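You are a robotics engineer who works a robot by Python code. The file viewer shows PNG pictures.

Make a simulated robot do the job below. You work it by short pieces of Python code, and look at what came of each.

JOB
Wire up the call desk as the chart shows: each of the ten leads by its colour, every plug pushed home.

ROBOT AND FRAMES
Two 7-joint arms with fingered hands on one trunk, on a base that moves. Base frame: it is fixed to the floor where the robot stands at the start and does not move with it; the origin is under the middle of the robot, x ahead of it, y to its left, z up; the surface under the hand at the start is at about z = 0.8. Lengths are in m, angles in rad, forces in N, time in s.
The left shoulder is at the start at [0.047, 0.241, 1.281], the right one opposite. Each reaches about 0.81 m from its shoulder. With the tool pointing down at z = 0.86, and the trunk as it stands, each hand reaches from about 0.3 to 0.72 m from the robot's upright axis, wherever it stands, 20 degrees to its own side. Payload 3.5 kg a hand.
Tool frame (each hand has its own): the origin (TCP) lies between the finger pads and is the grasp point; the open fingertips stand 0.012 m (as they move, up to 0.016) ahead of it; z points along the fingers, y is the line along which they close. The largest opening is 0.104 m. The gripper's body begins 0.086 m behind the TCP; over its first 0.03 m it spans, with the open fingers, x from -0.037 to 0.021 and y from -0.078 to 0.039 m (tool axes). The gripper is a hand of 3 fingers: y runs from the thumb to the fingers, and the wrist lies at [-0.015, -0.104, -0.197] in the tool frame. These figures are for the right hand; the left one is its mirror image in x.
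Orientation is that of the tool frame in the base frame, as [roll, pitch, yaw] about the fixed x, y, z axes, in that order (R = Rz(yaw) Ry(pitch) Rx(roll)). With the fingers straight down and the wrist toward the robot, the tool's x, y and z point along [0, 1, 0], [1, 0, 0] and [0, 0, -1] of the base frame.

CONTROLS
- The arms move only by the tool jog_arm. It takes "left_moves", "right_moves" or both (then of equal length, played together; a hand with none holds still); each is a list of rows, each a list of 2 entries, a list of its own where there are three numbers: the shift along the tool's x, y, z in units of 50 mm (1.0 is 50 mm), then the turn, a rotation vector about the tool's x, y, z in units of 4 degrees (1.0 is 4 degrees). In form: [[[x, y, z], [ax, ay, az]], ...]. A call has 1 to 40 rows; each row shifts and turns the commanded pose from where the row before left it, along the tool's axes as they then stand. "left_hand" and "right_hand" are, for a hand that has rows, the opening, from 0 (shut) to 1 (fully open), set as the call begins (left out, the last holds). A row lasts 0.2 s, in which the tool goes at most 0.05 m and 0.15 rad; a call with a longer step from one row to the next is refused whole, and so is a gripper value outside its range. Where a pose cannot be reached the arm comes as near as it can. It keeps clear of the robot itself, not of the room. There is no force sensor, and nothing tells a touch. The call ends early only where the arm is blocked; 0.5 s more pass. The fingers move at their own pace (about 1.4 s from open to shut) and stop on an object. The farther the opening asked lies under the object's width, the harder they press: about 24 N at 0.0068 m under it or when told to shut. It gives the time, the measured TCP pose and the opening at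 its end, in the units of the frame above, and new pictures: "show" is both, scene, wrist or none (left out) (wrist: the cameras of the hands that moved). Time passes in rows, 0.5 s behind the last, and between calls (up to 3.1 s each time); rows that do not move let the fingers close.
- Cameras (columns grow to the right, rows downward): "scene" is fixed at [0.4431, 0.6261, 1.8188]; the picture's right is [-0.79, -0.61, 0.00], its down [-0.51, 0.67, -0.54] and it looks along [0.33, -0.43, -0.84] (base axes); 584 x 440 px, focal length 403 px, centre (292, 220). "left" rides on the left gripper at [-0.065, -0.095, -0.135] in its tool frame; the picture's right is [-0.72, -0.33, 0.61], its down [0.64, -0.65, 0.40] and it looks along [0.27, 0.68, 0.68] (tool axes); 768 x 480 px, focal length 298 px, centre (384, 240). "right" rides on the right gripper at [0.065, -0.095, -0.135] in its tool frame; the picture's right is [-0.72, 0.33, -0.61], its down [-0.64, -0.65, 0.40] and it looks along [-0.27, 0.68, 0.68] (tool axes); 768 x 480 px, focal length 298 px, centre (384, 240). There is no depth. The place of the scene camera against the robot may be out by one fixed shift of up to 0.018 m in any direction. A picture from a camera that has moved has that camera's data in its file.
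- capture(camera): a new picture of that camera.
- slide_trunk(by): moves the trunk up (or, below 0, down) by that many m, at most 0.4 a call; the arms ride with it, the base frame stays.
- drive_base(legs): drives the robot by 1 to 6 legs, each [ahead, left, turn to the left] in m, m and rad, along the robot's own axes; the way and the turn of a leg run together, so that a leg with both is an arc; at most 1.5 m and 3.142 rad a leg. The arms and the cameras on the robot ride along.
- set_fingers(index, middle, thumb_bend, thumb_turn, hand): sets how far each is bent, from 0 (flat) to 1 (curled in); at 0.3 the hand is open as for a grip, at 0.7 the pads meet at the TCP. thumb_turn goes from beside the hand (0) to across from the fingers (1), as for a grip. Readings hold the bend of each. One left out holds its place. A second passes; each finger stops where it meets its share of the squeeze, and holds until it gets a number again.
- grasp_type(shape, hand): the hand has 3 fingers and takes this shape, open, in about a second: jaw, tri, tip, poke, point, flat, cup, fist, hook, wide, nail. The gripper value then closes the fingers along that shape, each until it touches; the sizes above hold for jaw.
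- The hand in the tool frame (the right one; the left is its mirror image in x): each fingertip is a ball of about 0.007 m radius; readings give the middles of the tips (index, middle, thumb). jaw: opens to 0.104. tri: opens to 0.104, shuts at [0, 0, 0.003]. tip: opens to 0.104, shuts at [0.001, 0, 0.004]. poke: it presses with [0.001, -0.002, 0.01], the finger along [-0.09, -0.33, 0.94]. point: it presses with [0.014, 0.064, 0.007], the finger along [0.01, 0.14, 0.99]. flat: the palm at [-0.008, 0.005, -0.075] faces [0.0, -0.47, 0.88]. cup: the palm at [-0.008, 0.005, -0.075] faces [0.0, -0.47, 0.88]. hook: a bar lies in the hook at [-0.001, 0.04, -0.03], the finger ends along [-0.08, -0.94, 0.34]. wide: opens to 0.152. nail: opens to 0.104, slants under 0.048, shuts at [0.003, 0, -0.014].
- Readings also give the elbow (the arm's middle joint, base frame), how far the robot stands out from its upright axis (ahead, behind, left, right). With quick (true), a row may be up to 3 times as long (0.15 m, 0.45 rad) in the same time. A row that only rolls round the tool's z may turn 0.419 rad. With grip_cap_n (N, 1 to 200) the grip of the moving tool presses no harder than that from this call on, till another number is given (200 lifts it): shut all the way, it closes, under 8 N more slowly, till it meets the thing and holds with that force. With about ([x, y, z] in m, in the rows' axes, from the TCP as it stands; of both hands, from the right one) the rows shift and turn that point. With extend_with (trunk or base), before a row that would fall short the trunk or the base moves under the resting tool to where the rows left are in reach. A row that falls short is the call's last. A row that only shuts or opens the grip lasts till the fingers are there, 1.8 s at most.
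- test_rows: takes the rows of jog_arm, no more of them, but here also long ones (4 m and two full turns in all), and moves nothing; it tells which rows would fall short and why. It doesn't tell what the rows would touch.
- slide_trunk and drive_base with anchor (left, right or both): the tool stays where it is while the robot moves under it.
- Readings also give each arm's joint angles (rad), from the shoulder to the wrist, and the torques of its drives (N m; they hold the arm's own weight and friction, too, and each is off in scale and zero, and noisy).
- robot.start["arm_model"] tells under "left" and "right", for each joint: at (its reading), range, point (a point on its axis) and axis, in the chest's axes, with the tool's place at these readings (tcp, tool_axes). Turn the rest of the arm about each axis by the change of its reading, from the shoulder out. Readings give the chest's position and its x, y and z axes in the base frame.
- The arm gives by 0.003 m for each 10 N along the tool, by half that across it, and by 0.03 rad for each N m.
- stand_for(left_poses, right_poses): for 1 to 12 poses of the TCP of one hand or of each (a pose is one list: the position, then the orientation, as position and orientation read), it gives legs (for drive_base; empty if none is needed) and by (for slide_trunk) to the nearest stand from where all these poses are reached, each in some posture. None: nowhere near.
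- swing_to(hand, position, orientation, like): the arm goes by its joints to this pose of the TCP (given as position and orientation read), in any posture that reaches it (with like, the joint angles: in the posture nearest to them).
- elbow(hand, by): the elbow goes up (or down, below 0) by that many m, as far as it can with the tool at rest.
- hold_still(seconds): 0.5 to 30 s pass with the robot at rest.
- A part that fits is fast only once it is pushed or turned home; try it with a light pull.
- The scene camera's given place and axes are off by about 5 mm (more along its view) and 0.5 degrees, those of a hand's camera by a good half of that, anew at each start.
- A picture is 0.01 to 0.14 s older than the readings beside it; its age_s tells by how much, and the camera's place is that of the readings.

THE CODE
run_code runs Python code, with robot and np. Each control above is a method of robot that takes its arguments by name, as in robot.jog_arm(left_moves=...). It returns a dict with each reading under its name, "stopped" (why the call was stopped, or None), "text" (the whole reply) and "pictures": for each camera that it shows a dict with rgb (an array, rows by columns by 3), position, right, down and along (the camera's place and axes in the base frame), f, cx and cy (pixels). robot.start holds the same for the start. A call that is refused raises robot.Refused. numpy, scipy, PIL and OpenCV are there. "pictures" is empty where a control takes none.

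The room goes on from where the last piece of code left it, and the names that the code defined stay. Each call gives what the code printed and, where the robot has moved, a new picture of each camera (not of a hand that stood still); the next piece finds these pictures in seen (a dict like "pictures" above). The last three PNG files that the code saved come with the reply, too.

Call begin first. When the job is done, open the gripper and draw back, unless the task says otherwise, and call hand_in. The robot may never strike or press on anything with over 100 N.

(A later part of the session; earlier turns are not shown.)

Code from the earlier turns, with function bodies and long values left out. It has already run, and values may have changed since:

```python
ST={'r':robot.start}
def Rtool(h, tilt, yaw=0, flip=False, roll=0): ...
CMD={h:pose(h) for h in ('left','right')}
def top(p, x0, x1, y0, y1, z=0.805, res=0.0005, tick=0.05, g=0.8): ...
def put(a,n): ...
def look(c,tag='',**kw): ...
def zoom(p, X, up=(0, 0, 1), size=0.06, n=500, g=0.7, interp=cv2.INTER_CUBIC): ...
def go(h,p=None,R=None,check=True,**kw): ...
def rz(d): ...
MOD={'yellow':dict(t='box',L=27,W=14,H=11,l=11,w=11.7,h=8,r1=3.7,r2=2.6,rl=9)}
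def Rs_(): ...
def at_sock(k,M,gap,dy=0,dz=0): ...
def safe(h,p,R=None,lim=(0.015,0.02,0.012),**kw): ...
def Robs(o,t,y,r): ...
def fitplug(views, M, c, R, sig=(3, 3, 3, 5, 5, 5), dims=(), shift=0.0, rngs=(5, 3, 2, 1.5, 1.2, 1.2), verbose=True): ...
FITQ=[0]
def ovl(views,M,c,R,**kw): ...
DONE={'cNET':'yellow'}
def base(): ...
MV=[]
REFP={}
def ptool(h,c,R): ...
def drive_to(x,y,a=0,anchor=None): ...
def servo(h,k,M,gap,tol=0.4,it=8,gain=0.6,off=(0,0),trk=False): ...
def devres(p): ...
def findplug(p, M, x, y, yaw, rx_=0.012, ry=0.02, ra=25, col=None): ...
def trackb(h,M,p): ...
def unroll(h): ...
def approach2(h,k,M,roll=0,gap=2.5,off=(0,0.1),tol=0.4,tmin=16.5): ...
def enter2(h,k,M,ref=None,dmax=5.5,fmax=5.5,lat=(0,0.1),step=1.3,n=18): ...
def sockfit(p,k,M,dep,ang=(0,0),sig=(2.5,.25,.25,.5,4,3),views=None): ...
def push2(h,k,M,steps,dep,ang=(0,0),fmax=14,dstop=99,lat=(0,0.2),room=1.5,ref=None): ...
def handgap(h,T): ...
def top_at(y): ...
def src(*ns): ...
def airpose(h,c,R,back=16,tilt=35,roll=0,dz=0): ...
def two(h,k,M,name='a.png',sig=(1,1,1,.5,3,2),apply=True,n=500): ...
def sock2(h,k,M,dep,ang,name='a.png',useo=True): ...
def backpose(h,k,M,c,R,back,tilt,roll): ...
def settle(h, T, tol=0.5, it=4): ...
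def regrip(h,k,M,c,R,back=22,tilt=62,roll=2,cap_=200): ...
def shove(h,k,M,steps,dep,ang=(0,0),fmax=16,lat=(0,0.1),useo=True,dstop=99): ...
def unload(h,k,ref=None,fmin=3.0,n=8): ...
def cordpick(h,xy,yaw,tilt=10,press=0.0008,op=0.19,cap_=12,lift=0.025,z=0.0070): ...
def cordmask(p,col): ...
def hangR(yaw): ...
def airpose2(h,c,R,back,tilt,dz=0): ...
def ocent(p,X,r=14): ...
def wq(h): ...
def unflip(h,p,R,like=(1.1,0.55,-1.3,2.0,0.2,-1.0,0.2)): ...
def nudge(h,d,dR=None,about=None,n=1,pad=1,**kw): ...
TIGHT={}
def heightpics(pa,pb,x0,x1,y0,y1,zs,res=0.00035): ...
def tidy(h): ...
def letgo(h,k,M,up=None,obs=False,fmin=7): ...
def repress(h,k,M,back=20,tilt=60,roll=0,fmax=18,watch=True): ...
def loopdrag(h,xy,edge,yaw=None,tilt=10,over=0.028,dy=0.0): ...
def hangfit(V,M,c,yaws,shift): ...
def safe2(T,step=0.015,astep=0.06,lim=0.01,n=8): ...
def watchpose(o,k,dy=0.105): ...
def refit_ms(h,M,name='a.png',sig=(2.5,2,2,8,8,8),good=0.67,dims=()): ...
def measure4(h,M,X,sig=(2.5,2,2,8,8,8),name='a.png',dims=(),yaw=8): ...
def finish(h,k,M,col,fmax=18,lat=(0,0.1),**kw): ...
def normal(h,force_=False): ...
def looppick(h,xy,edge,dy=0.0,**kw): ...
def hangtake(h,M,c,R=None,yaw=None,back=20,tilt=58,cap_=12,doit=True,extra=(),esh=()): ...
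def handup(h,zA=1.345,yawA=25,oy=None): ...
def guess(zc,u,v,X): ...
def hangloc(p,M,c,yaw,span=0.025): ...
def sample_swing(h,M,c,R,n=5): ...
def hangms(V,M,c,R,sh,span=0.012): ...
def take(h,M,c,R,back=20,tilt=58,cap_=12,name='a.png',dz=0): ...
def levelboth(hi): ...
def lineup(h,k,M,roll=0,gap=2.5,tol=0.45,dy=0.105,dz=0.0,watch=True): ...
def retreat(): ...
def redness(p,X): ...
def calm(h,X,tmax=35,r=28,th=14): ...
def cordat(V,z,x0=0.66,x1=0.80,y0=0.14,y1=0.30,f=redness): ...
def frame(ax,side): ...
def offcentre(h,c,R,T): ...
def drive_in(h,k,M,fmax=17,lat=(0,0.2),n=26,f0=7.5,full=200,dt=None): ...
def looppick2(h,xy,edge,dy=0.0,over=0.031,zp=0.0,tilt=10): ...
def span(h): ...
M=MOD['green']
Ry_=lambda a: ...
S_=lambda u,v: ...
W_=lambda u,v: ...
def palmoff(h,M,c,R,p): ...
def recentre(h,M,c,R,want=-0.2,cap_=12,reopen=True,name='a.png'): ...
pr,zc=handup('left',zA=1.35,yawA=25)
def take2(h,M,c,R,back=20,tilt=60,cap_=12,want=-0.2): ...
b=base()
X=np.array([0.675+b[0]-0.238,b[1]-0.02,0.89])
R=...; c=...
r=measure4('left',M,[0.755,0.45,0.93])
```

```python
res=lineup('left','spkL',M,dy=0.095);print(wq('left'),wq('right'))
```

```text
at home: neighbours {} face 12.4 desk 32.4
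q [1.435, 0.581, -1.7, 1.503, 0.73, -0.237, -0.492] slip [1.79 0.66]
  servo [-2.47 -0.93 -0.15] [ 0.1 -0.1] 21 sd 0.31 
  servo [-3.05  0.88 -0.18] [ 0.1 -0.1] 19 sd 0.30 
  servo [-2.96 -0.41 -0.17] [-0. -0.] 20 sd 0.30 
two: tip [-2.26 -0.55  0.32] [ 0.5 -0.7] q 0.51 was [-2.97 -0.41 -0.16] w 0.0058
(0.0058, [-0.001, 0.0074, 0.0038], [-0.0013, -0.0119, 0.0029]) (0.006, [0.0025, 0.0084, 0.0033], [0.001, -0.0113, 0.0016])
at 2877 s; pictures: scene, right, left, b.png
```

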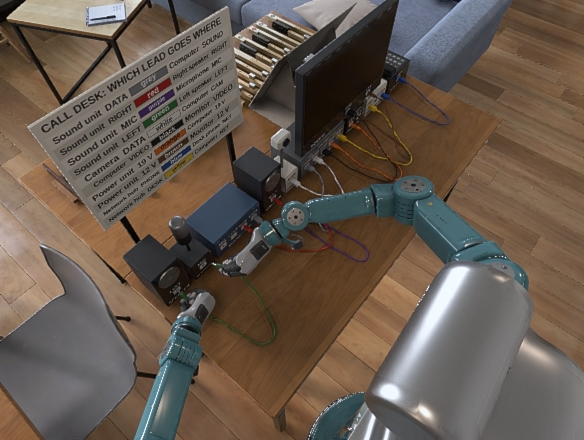

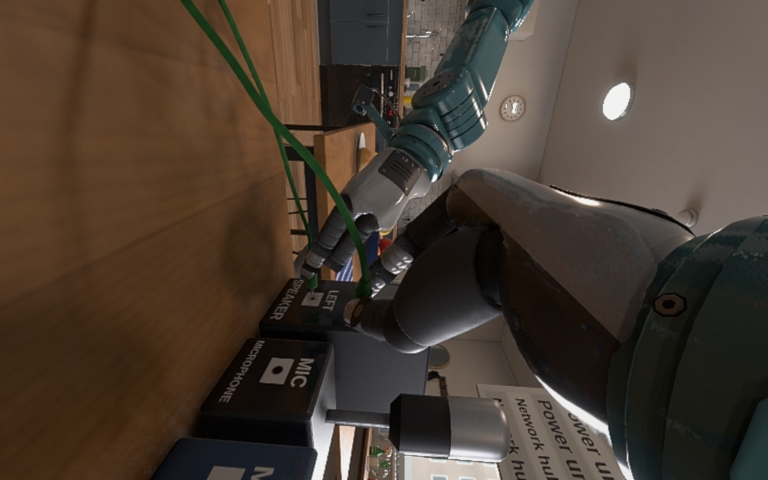

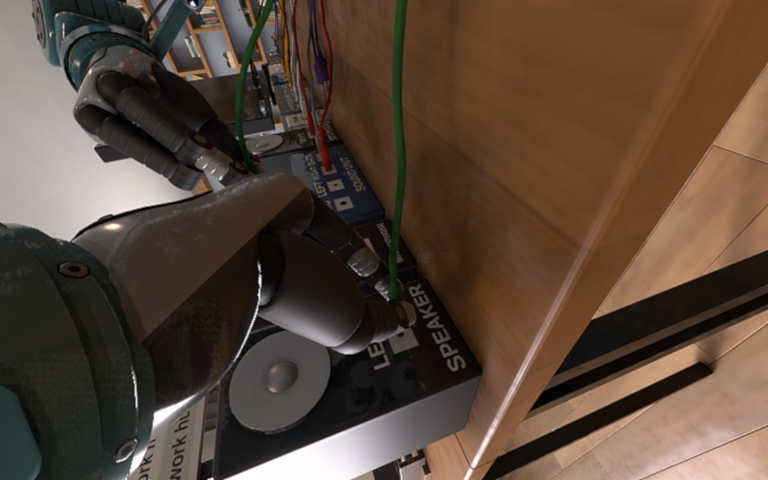

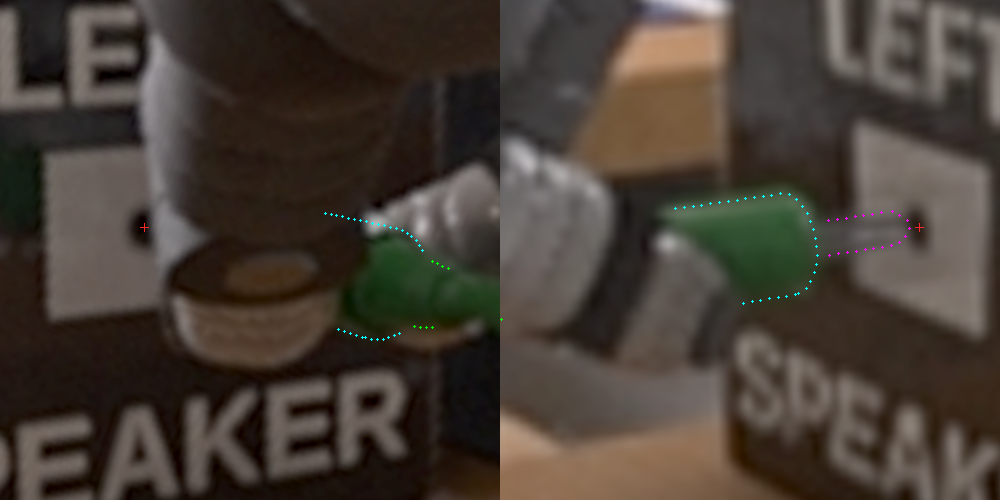

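```python
TIGHT['left']=False
res=drive_in('left','spkL',M,fmax=15,lat=(0.15,-0.05),full=12);print(res[0])
p,dp,an,q,c,R=sock2('left','spkL',M,min(res[1][0],M['l']),(0,0));print(dp,an,q)
```

```text
tool [-1.5  1.1 -0.4] F [ 0.3 -0.7 -0.2] w 0.0058 x -0.001 -0.0013 span 19.3 20
tool [-0.3 -0.   0.3] F [ 0.8 -0.9 -0.6] w 0.0058 x -0.001 -0.0013 span 19.3 20
tool [0.6 0.9 0. ] F [ 0.3 -0.7 -0.2] w 0.0058 x -0.001 -0.0013 span 19.3 21
tool [ 1.3 -0.  -0.1] F [ 0.3 -0.8  0.3] w 0.0059 x -0.001 -0.0013 span 19.3 19
tool [ 2.7 -0.3  1.1] F [ 1.7 -0.7  0.2] w 0.0059 x -0.001 -0.0013 span 19.3 20
tool [ 3.9 -0.3 -0.1] F [ 2.7 -0.6  0.5] w 0.006 x -0.001 -0.0007 span 19.4 20
tool [ 6.4 -0.4 -0.4] F [ 3.9 -1.2 -0.4] w 0.0064 x -0.001 -0.0007 span 19.4 20
tool [ 8.2 -0.3  0. ] F [ 4.8 -0.6  0.2] w 0.0064 x -0.001 -0.0007 span 19.4 20
tight
tool [ 9.2 -0.4 -1.1] F [5.9 0.1 1. ] w 0.0064 x -0.001 -0.0021 span 19.4 22
tool [10.8 -0.5 -0.5] F [ 9.9 -0.8 -0.3] w 0.0065 x -0.001 -0.0021 span 19.4 22
tool [13.4 -0.3 -0.8] F [ 9.  -0.8 -0.1] w 0.0064 x -0.001 -0.0021 span 19.4 20
tool [15.3 -0.3 -0.1] F [8.3 0.5 2.2] w 0.0064 x -0.001 -0.0013 span 19.6 21
tool [15.6 -0.2 -0.1] F [10.7  0.4  1.6] w 0.0065 x -0.001 -0.0016 span 19.1 24
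tool [19.1 -0.4 -0.1] F [11.7 -0.2  1.4] w 0.0065 x -0.0021 -0.0023 span 19.6 24
deep
13.729000489147895 [ 0.6261 -1.1425] 0.4055202649699955
at 2886 s; pictures: scene, left, a.png
```

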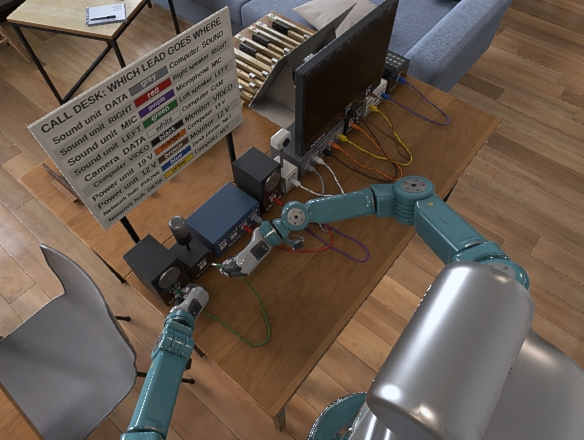

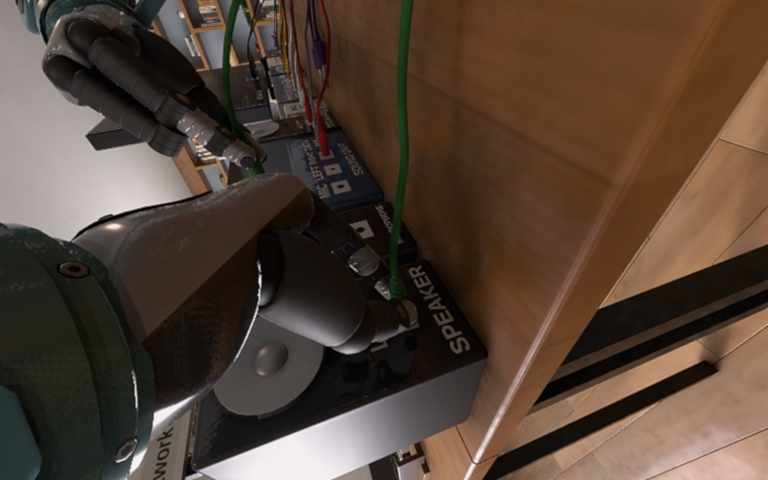

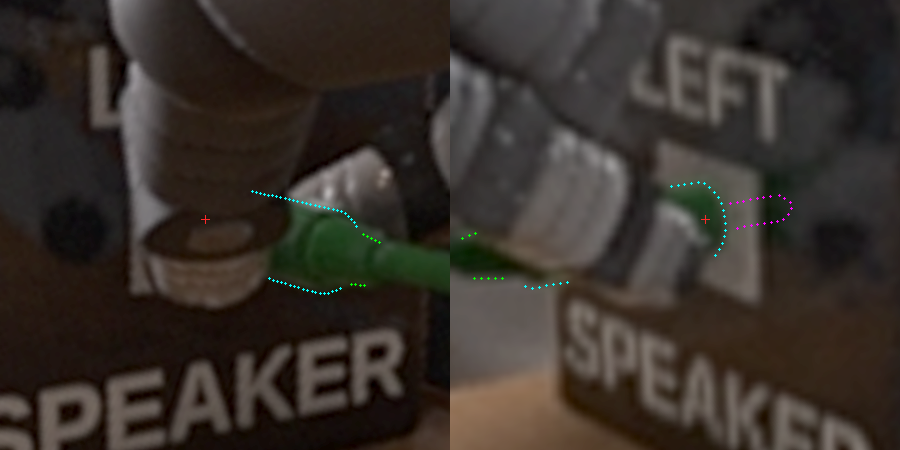

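```python
g=letgo('left','spkL',M);DONE['spkL']='green';print(g,wq('right'))
```

```text
unload [11.7 -0.2  1.4]
spkL tip rel mm (in,left,up) [13.32 -0.04 -0.06] roll,pitch(down+),yaw [-0.   1.  -0.5]
GAP 0.28 q 0.61 36 30
0.27688662762047045 (0.0058, [0.0025, 0.0084, 0.0033], [0.0007, -0.0116, 0.0027])
at 2890 s; pictures: scene, left, a.png
```

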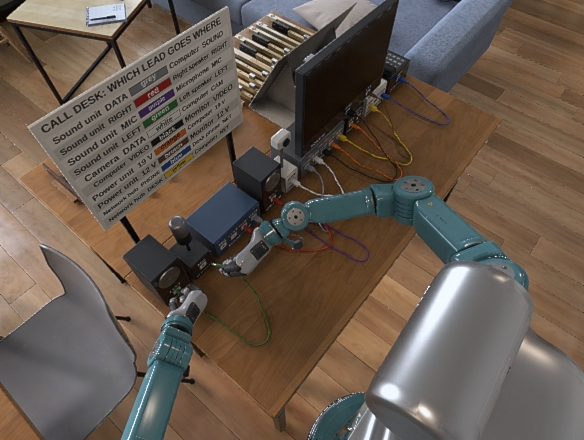

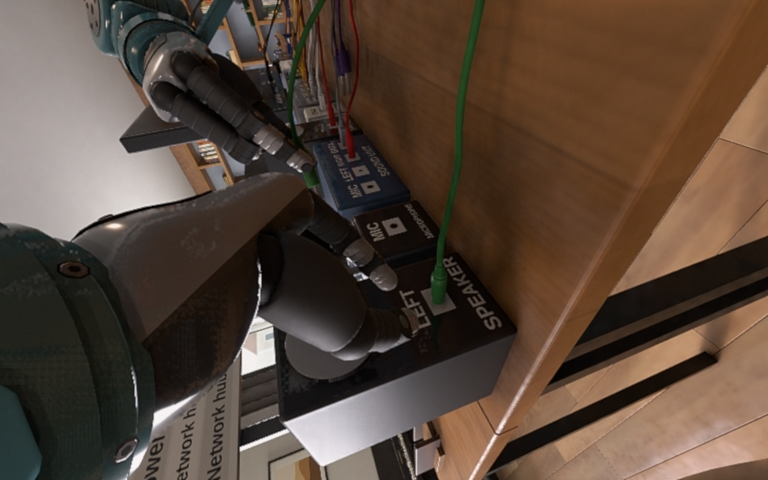

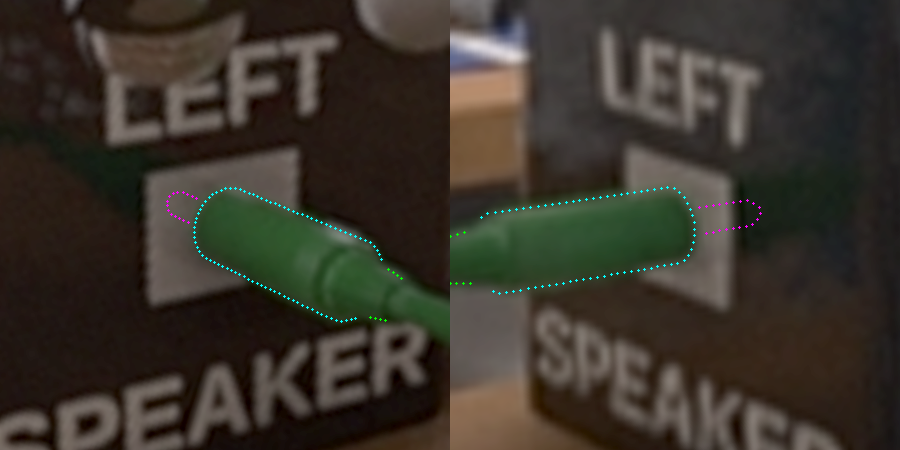

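```python
safe('left',CMD['left'][0]+[-0.05,0.02,0.07],lim=(0.002,0.012,0.004),step=0.015,grip=0.22)
safe('left',[0.80,0.54,0.98],Robs('left',45,-10,-10))
safe('right',*ptool('right',[0.78,0.37,0.96],rz(0)),step=0.012)
drive_to(0.24,0.30)
r=measure4('right',M,[0.755,0.27,0.935]);print(offcentre('right',r[1],r[2],MV[0]['tool']))
```

```text
base [0.2371, 0.3035, -0.002]
nk [30, 34, 27]
starts 6.7 s
fit c [0.7539 0.2694 0.9379] rpy [ 0.3 -7.1  7. ] n 509 q 0.69 sd [0.3 0.3 0.2 0.  0.3 0.2] {} sh [0.  0.3 0.3]
in hand (roll,pitch,yaw vs tilt 35): [-0.3 17.7 -1. ] [-10.5  -1.6  18.8]
(0.007, [0.0013, 0.0078, 0.0038], [-0.0003, -0.012, 0.0026]) tilt 52.7 back 19.1
[(19.3, 0.3), (18.9, -1.7)]
at 2908 s; pictures: scene, right, left, a.png
```

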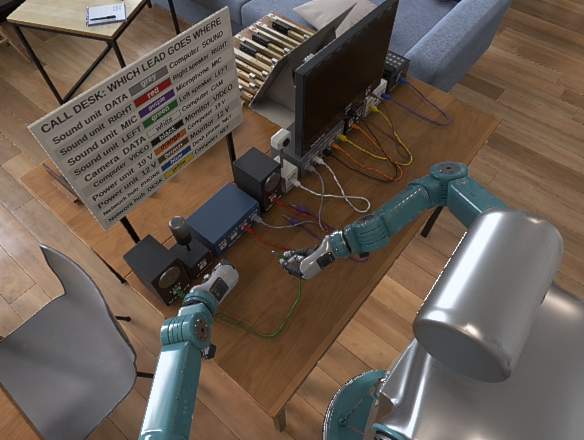

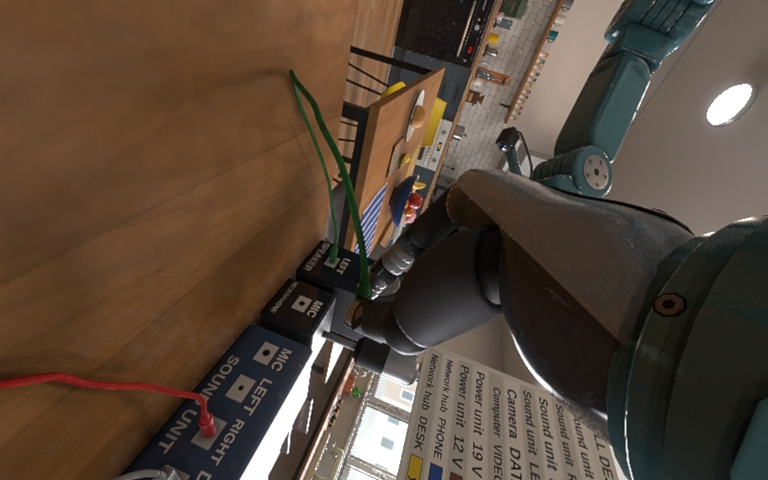

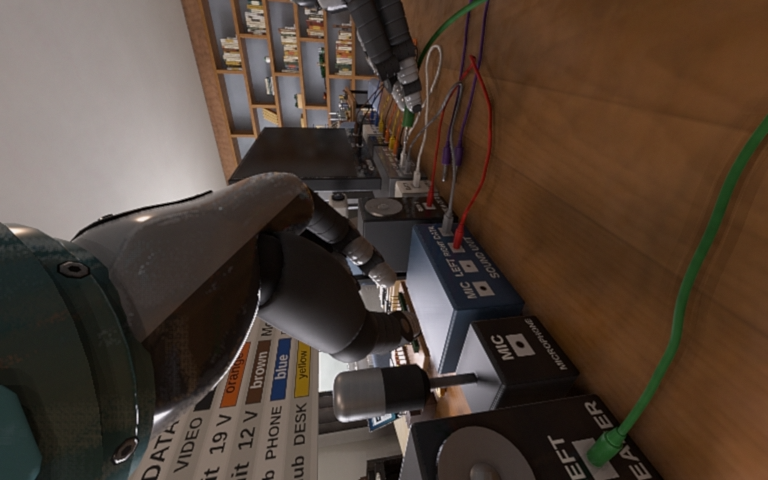

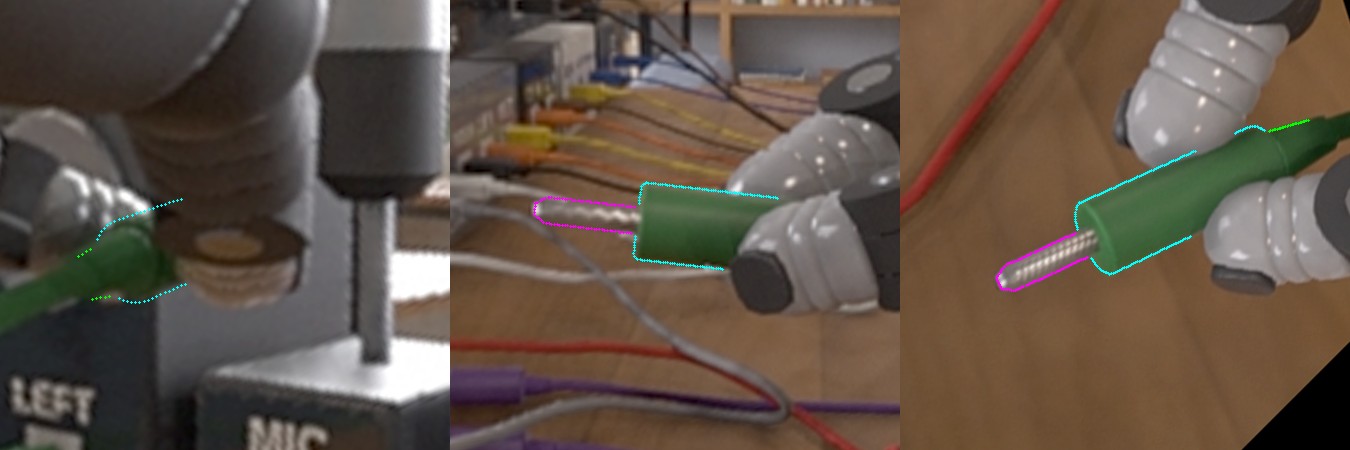

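```python
res=lineup('right','suLEFT',M,roll=-15,dy=0.12);print(wq('right'))
```

```text
at home: neighbours {'suRIGHT': 9.6, 'suDATA': 43.7} face 12.0 desk 27.9
q [1.283, 0.403, -1.386, 1.504, 0.63, -0.761, -0.7] slip [-2.07  0.88]
  servo [-3.32 -0.15  0.76] [-0.  -0.3] 16 sd 0.16 
  servo [-3.48 -0.16  0.62] [-0.  -0.3] 16 sd 0.17 
  servo [-2.78  0.46 -0.33] [-0.1 -0.2] 15 sd 0.17 
  servo [-2.85  0.47 -0.49] [-0.1 -0.2] 15 sd 0.17 
  servo [-2.69 -1.26 -0.43] [-0.1 -0.4] 16 sd 0.17 
two: tip [-2.68 -1.39 -1.28] [ 0.2 -0.7] q 0.53 was [-2.7  -1.27 -0.43] w 0.0047
(0.0047, [0.002, 0.0076, 0.0035], [0.0014, -0.0111, 0.003])
at 2916 s; pictures: scene, right, left, b.png
```

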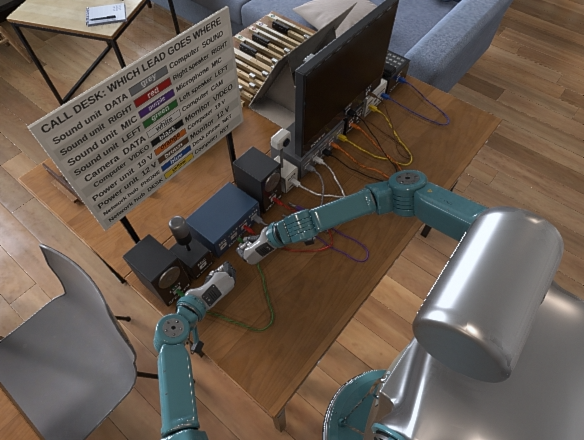

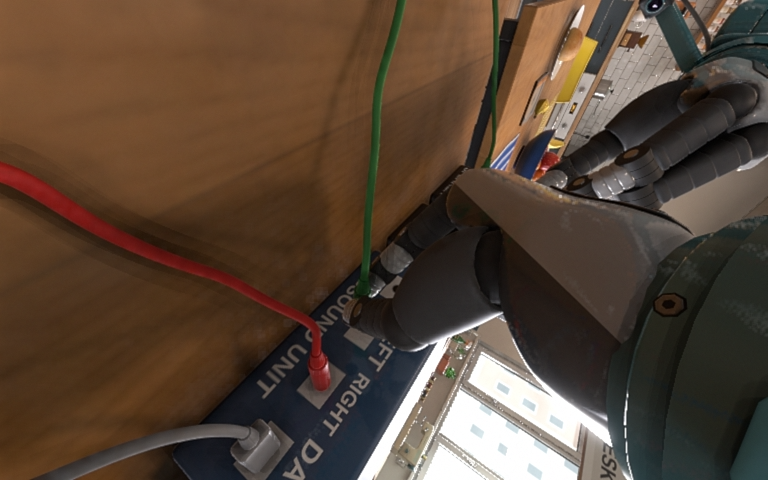

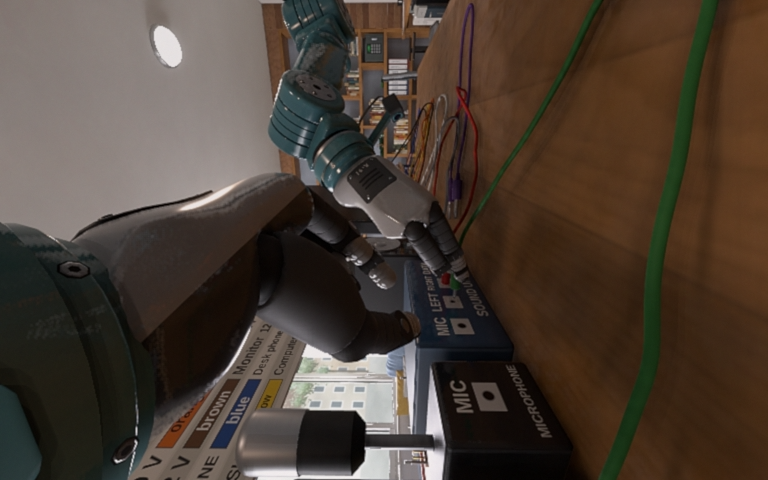

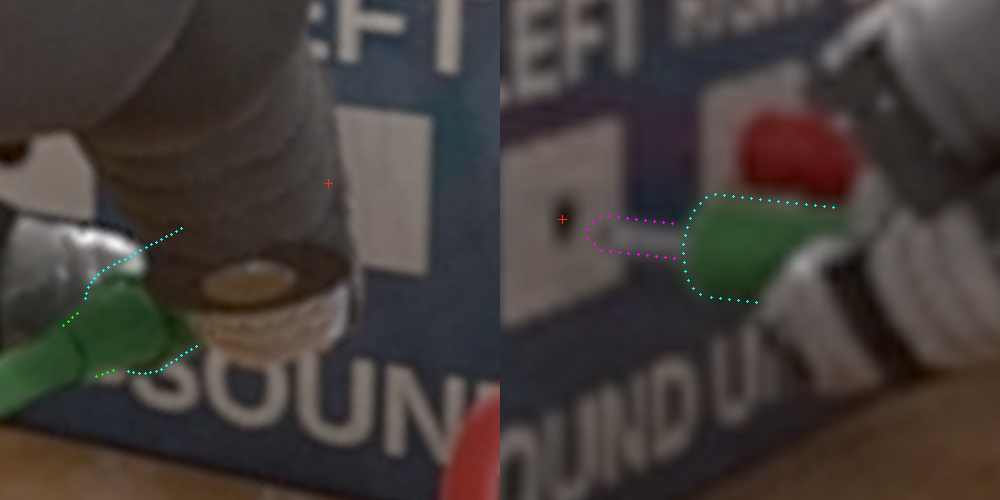

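```python
p,po=two('right','suLEFT',M,apply=True,name=None)
p,d=servo('right','suLEFT',M,2.0,tol=0.45,it=6,off=(0.0,0.0),gain=0.5);REFP['right']=p
p,po=two('right','suLEFT',M,apply=False,name='b.png')
```

```text
two: tip [-2.67 -1.34 -1.15] [-0.  -0.8] q 0.53 was [-2.7  -1.27 -0.43] w 0.0047
  servo [-2.67 -1.34 -1.15] [-0.  -0.8] 15 sd 0.17 
  servo [-2.66  0.21 -0.25] [-0.  -0.7] 17 sd 0.15 
two: tip [-2.55  0.18 -0.26] [-0.1 -0.9] q 0.55 was [-2.65  0.21 -0.25] w 0.0047
at 2916 s; pictures: scene, b.png
```

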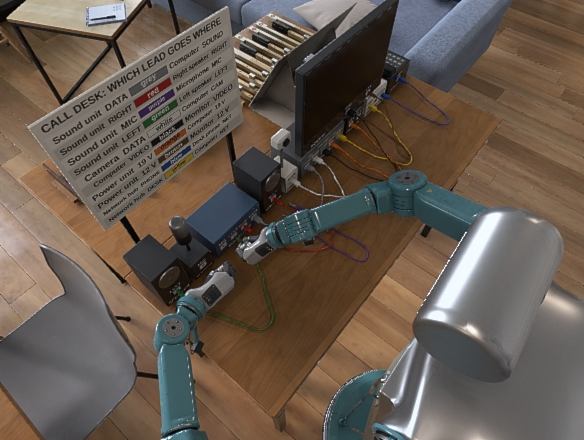

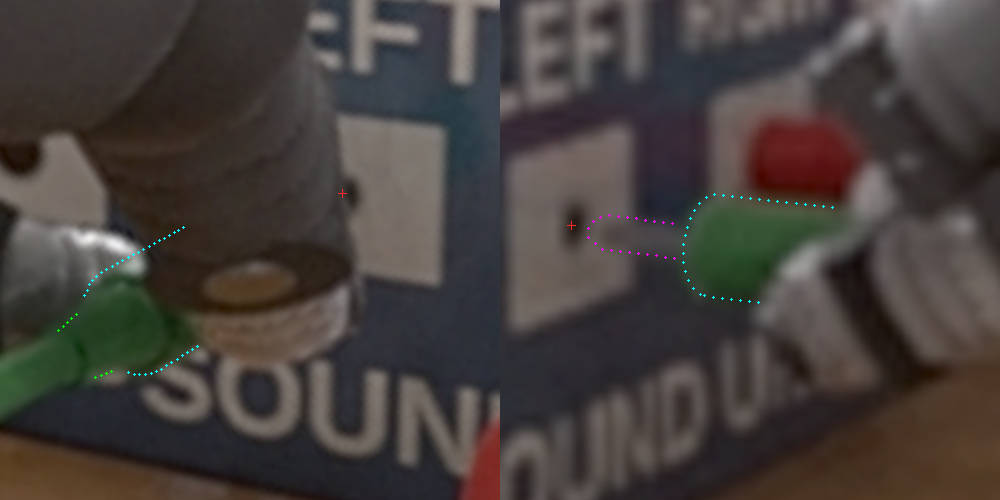

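```python
TIGHT['right']=False
res=drive_in('right','suLEFT',M,fmax=15,lat=(0.0,0.05),full=12);print(res[0])
p,dp,an,q,c,R=sock2('right','suLEFT',M,min(res[1][0],M['l']),(0,0));print(dp,an,q)
```

```text
tool [-1.1 -0.6  0.5] F [-0.4 -0.6  0.3] w 0.0047 x 0.002 0.0014 span 18.7 18
tool [ 0.1 -0.1  0.1] F [ 1.8  0.9 -1.1] w 0.0047 x 0.002 0.0014 span 18.7 18
tool [1.5 0.1 0.1] F [ 0.6 -0.4 -0. ] w 0.0047 x 0.002 0.0014 span 18.7 18
tool [2.4 0.2 0.3] F [ 1.5 -0.3  0. ] w 0.0047 x 0.002 0.0014 span 18.7 16
tool [3.1 0.4 0.5] F [ 1.9 -0.6  0.6] w 0.0047 x 0.002 0.0014 span 18.7 16
tool [ 5.  -0.2 -0.3] F [ 5.4 -0.2 -0.4] w 0.0047 x 0.002 0.0014 span 18.7 14
tool [ 7.3 -0.4  0.3] F [ 4.9  0.2 -0.9] w 0.0047 x 0.002 0.0014 span 18.7 15
tight
tool [8.4 0.3 0.1] F [ 5.9 -0.3 -0. ] w 0.0047 x 0.002 0.0014 span 18.7 15
tool [ 9.5  0.3 -0.2] F [ 9.8  0.8 -1.5] w 0.0048 x 0.002 0.0018 span 19.7 14
tool [10.7 -0.2 -0.7] F [11.9  0.1 -1.2] w 0.0059 x 0.002 0.0016 span 18.3 14
tool [12.1  0.7 -0.2] F [13.3  0.9 -1. ] w 0.0061 x 0.002 0.0016 span 18.3 17
tool [15.5 -0.1  0.7] F [11.1  0.5 -1.3] w 0.0062 x 0.002 0.0015 span 18.6 20
tool [17.7 -0.1  0. ] F [ 9.7 -0.6 -0.9] w 0.0062 x 0.002 0.0015 span 18.6 19
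deep
12.497230830354551 [-1.9476 -0.2043] 0.4630150822085054
at 2924 s; pictures: scene, right, a.png
```

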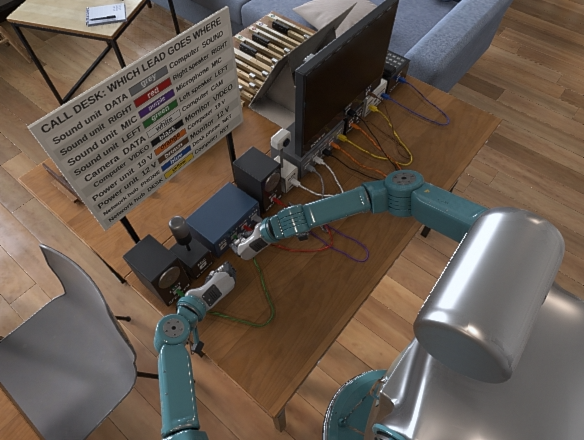

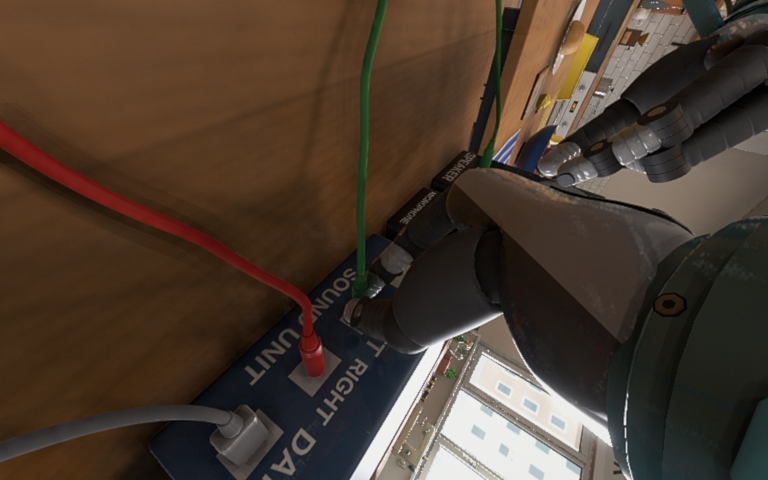

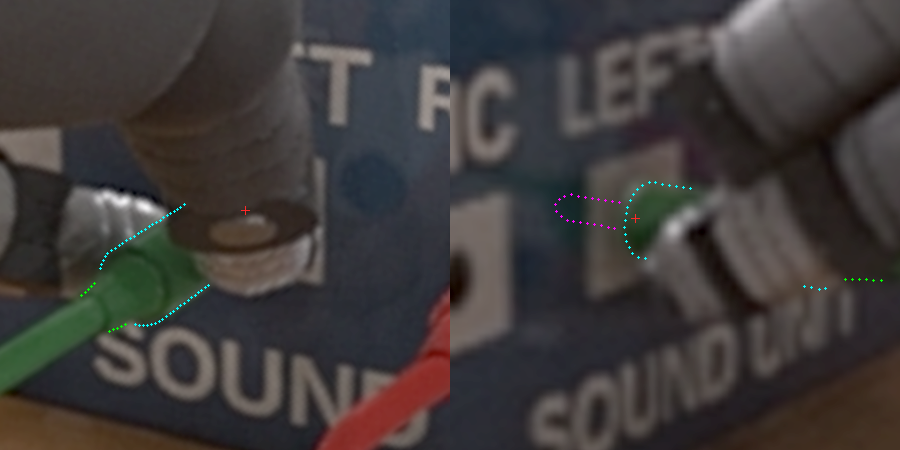

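```python
g=letgo('right','suLEFT',M,up=[-0.02,0.004,0.035]);DONE['suLEFT']='green';print(g)
```

```text
unload [ 9.7 -0.6 -0.9]
suLEFT tip rel mm (in,left,up) [12.8   0.04 -0.32] roll,pitch(down+),yaw [0.  0.8 1. ]
GAP 0.80 q 0.60 32 30
0.7997941382704461
at 2928 s; pictures: scene, right, a.png
```

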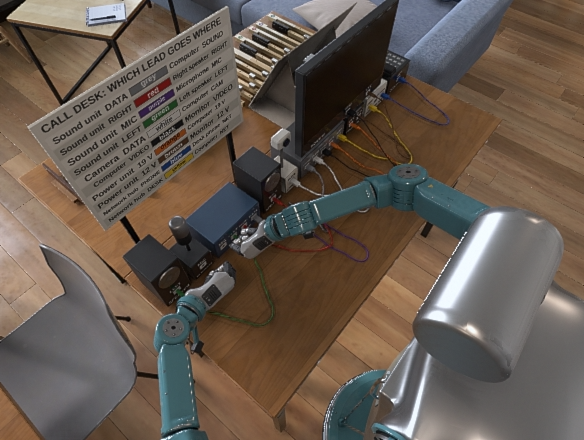

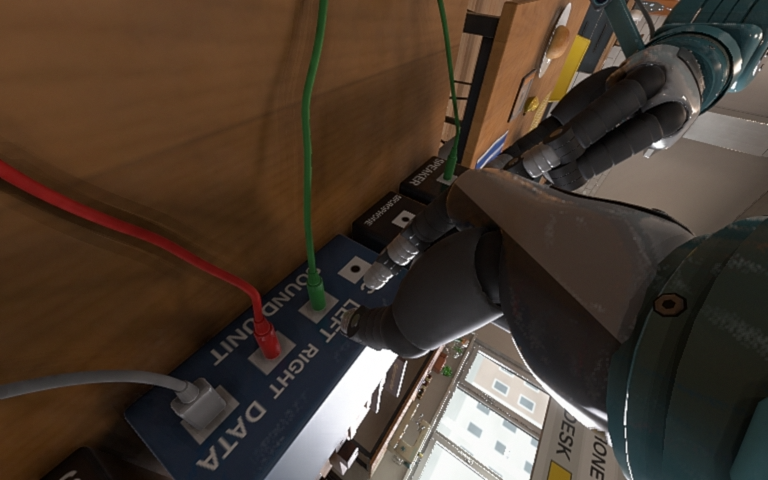

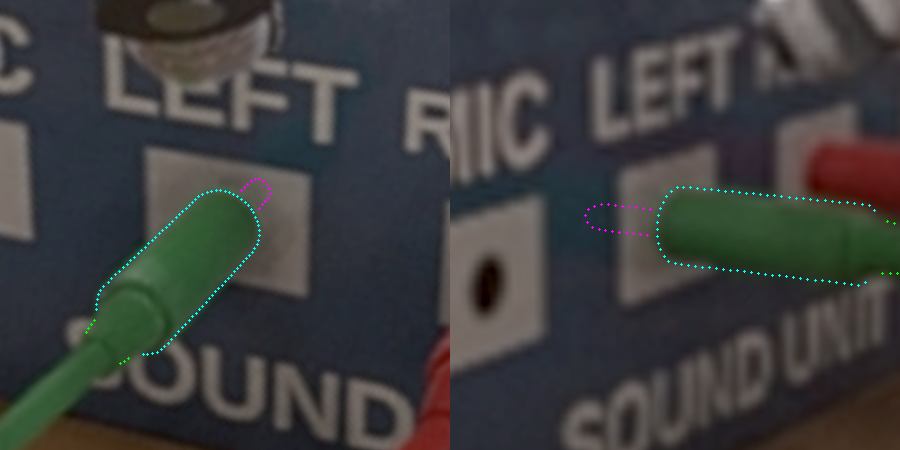

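```python
def rpress(h,k,M,roll=0,gap=0.5,back=None,fmax=15.5,up=None,useo=True,dz=0.0):
    c=at_sock(k,M,-M['l']+gap);R=Rs_()
    p=regrip(h,k,M,c+[0,0,dz],R,back=back or M['L']+4,tilt=56,roll=roll,cap_=12);print('span',span(h))
    dep,ang,F=shove(h,k,M,[1.8]*10,M['l']-gap,(0,0),fmax=fmax,lat=(0,0.0),useo=useo);return letgo(h,k,M,up=up)
g=rpress('right','suLEFT',M,roll=-15,gap=0.8,up=[-0.012,0.004,0.035]);print(g)
```

```text
err [-0.4 -0.3  0.3] 16
w 0.0022 [0.0009, 0.008, 0.004] [0.0004, -0.0084, 0.0031]
span 16.4
pinch [-32.8  -0.3  -0.3] depth 13.1 [-0.2  0.1] q 0.45 F [ 1.8 -0.9  2. ] w 0.0002 x 0.0009 -0.0001 span 16.0
pinch [-32.2   0.3   0.3] depth 12.9 [-0.  -0.8] q 0.47 F [ 6.4 -0.2  1.2] w 0.0002 x 0.0009 -0.0001 span 16.0
pinch [-31.8   0.3  -0.1] depth 12.9 [-0.1 -1.1] q 0.49 F [8.5 0.3 0.5] w 0.0002 x 0.0009 0.0013 span 15.7
pinch [-31.1   0.4   0.4] depth 13.3 [ 0.3 -1.4] q 0.49 F [10.9  0.7  0.5] w 0.0002 x 0.0009 0.0013 span 15.7
pinch [-30.4   0.6   0.3] depth 13.3 [ 0.7 -1.7] q 0.53 F [14.   1.2 -0.2] w 0.0002 x 0.0009 0.002 span 15.9
pinch [-29.9   0.7   0.1] depth 13.3 [ 0.3 -1.2] q 0.49 F [17.7  1.7 -1.1] w 0.0002 x 0.0008 0.002 span 13.8
  unload [17.7  1.7 -1.1]
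  unload [ 7.9 -0.4  1.5]
suLEFT tip rel mm (in,left,up) [13.03  0.2  -0.16] roll,pitch(down+),yaw [-0.   0.7 -0.1]
GAP 0.57 q 0.64 37 31
0.5669667722899288
at 2941 s; pictures: scene, right, a.png
```

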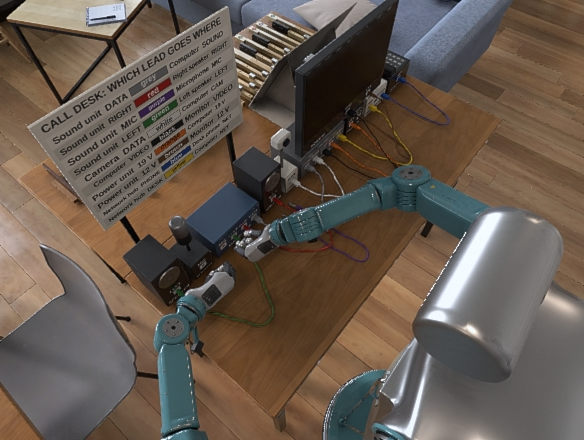

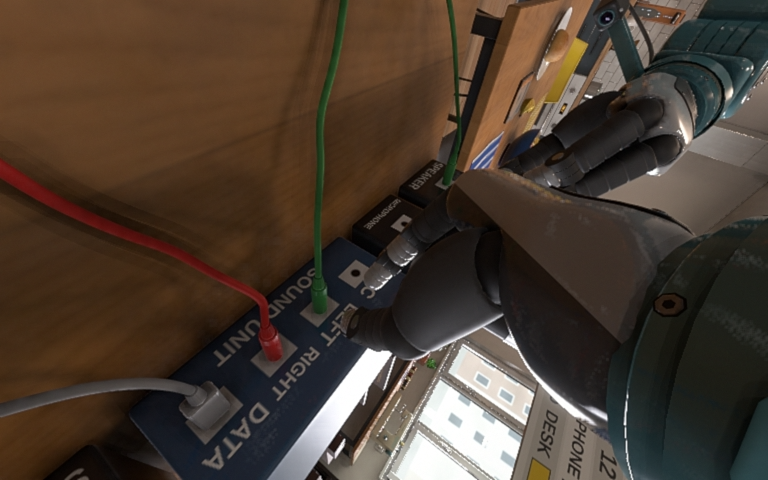

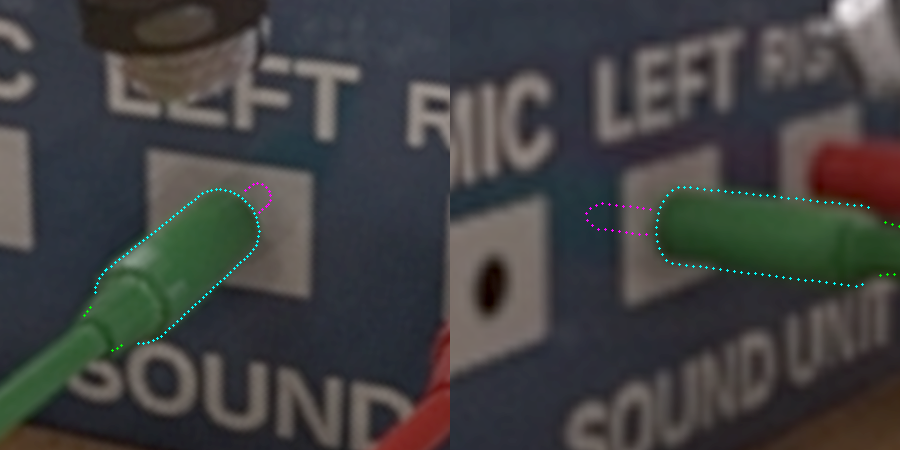

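```python
retreat();drive_to(0.10,-0.08)
safe('left',[0.72,0.12,0.91],Rtool('left',15),pad=1);pa=look('left')
safe('left',[0.74,0.04,0.92],Rtool('left',15),pad=1);pb=look('left');print(pa['nk'],pb['nk'])
safe('left',[0.68,0.20,0.98],Rtool('left',20),pad=1);pc=look('left')
put(top(pa,0.93,0.50,0.30,-0.15,res=0.0005,z=0.803),'a.png')
put(np.hstack([zoom(p,[0.77,0.08,0.81],size=0.2,n=640,g=0.6)['rgb'] for p in (pc,pb)]),'b.png')
```

```text
base [0.0977, 0.3041, -0.001]
[1.058, 1.0, -0.499, 2.089, 1.548, -1.33, -0.867] [-0.0005  0.0002 -0.0004]
base [0.1029, -0.0734, -0.007]
10 6
at 2959 s; pictures: scene, right, left, a.png, b.png
```

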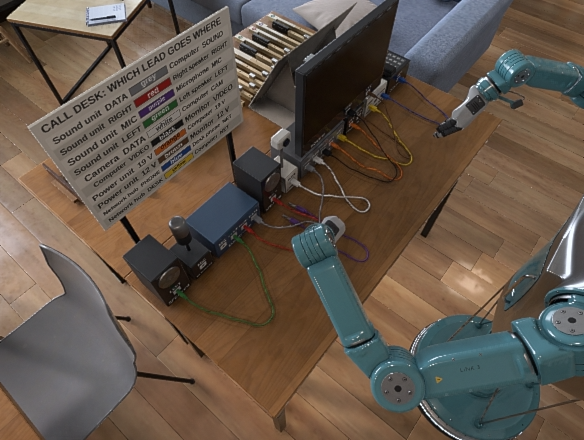

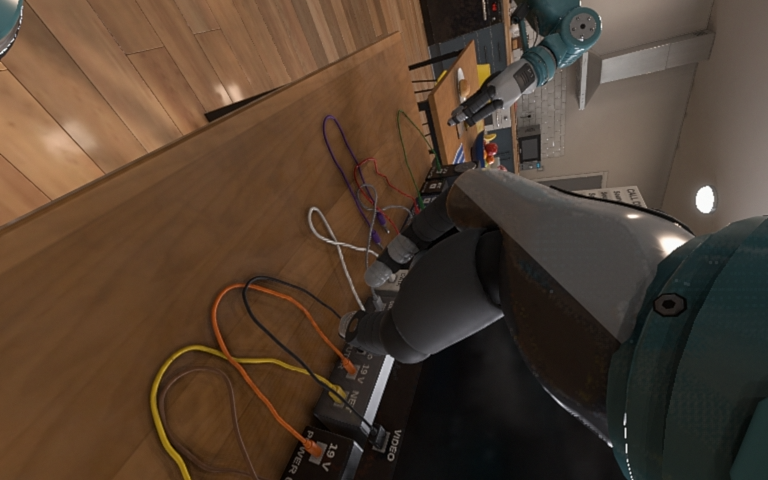

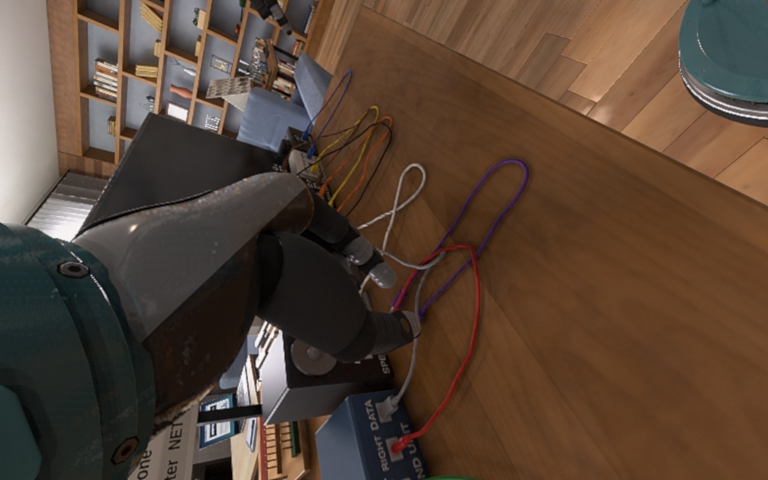

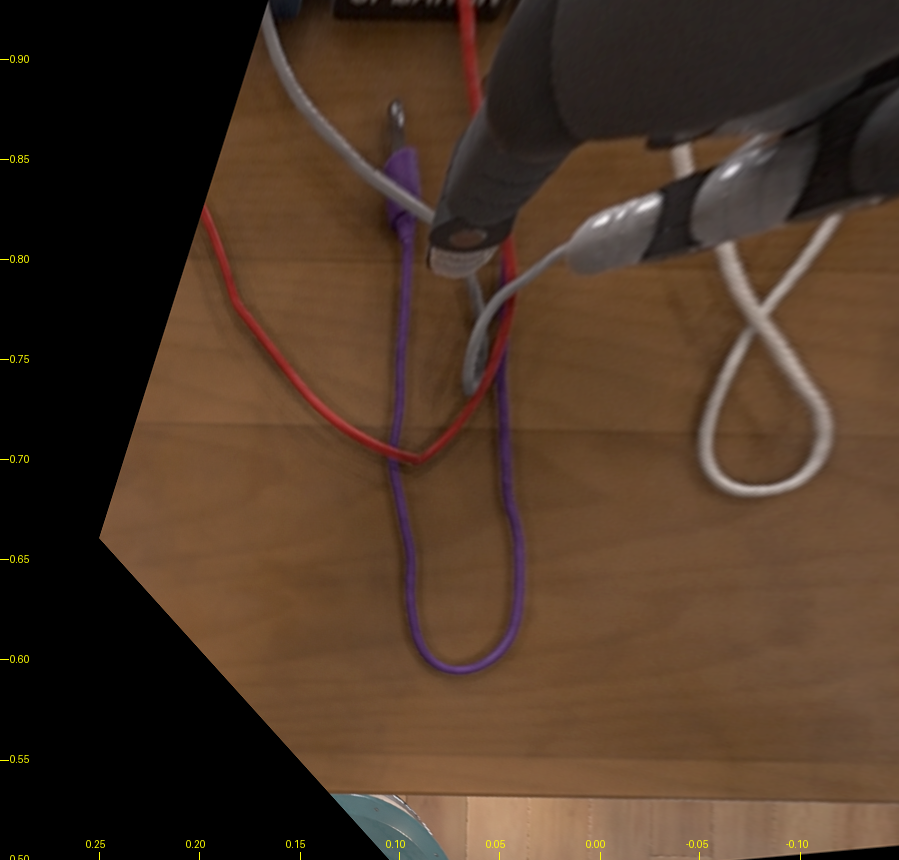

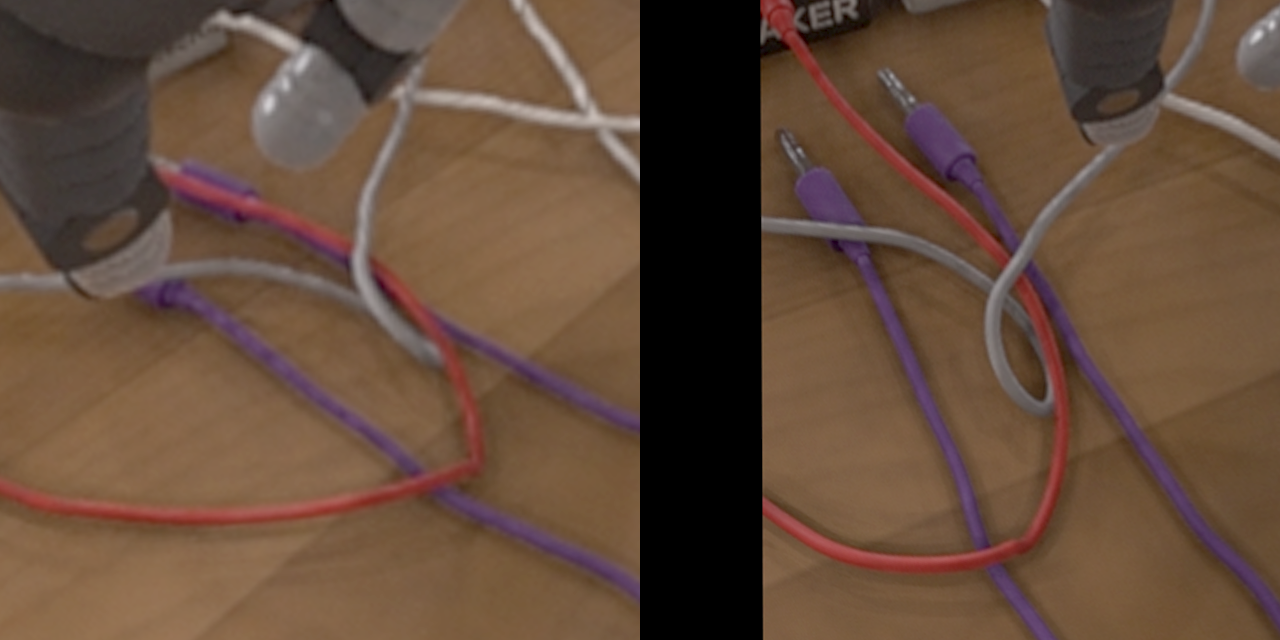

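```python
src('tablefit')
MP={'t':'cyl','L':28,'W':14.5,'l':22,'w':6.3,'r1':4.2,'r2':2.8,'rl':9.5,'ch':1.5,'cl':2.5}
m,c,R=findplug(pb,MP,0.863,0.056,5,rx_=0.01,ry=0.01,ra=15)
m,c,R=fitplug([pb],MP,c,R,sig=(2,2,.3,.5,1,3),dims=('L','W','l','w'),rngs=(4,3,2,1.5,1.2))
put(ovl([pb],m,c,R,n=600,size=0.08,g=0.6),'c.png');print(m)
```

```text
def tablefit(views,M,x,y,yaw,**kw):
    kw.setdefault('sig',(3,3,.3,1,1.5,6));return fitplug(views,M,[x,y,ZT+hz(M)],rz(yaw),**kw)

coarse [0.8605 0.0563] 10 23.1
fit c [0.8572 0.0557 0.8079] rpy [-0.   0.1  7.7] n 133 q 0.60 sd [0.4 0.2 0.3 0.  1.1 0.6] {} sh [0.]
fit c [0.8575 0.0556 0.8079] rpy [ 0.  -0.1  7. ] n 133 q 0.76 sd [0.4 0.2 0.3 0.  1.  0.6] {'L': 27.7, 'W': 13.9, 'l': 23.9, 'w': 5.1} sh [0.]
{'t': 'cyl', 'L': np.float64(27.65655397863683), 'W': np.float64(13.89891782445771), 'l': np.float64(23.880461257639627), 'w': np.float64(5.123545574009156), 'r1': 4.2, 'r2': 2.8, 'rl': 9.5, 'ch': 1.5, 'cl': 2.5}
at 2959 s; pictures: c.png
```

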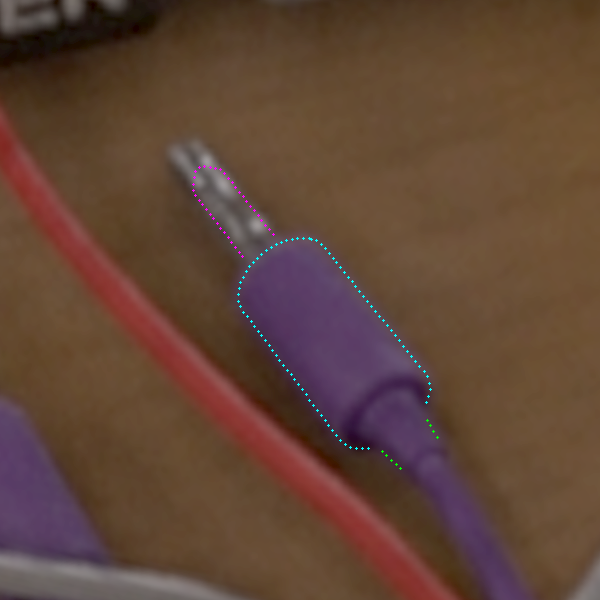

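```python
MOD['purple']={'t':'cyl','L':28,'W':14,'l':30,'w':6.3,'r1':4.2,'r2':2.8,'rl':9.5,'ch':1.3,'cl':2.5};M=MOD['purple']
safe('left',[0.62,0.10,0.93],Rtool('left',15),pad=1)
drive_to(0.04,-0.09)
sp=looppick2('left',(0.594,0.069),0.529+0.019*0.07,zp=0.0)
print(ST['r']['left_joint angles'],ST['r']['left_elbow'])
```

```text
base [0.0411, -0.0885, -0.0]
h [ 8.9 10.8] [-2.3  0.5  0.5] 0
(0.0001, [-0.0026, -0.0025, 0.0023], [0.0065, -0.0008, 0.0006]) span -1.7
[0.695, 0.511, -0.876, 2.22, 0.129, -1.843, 0.866] [0.2704, 0.2752, 0.9158]
at 2980 s; pictures: scene, right, left, a.png
```

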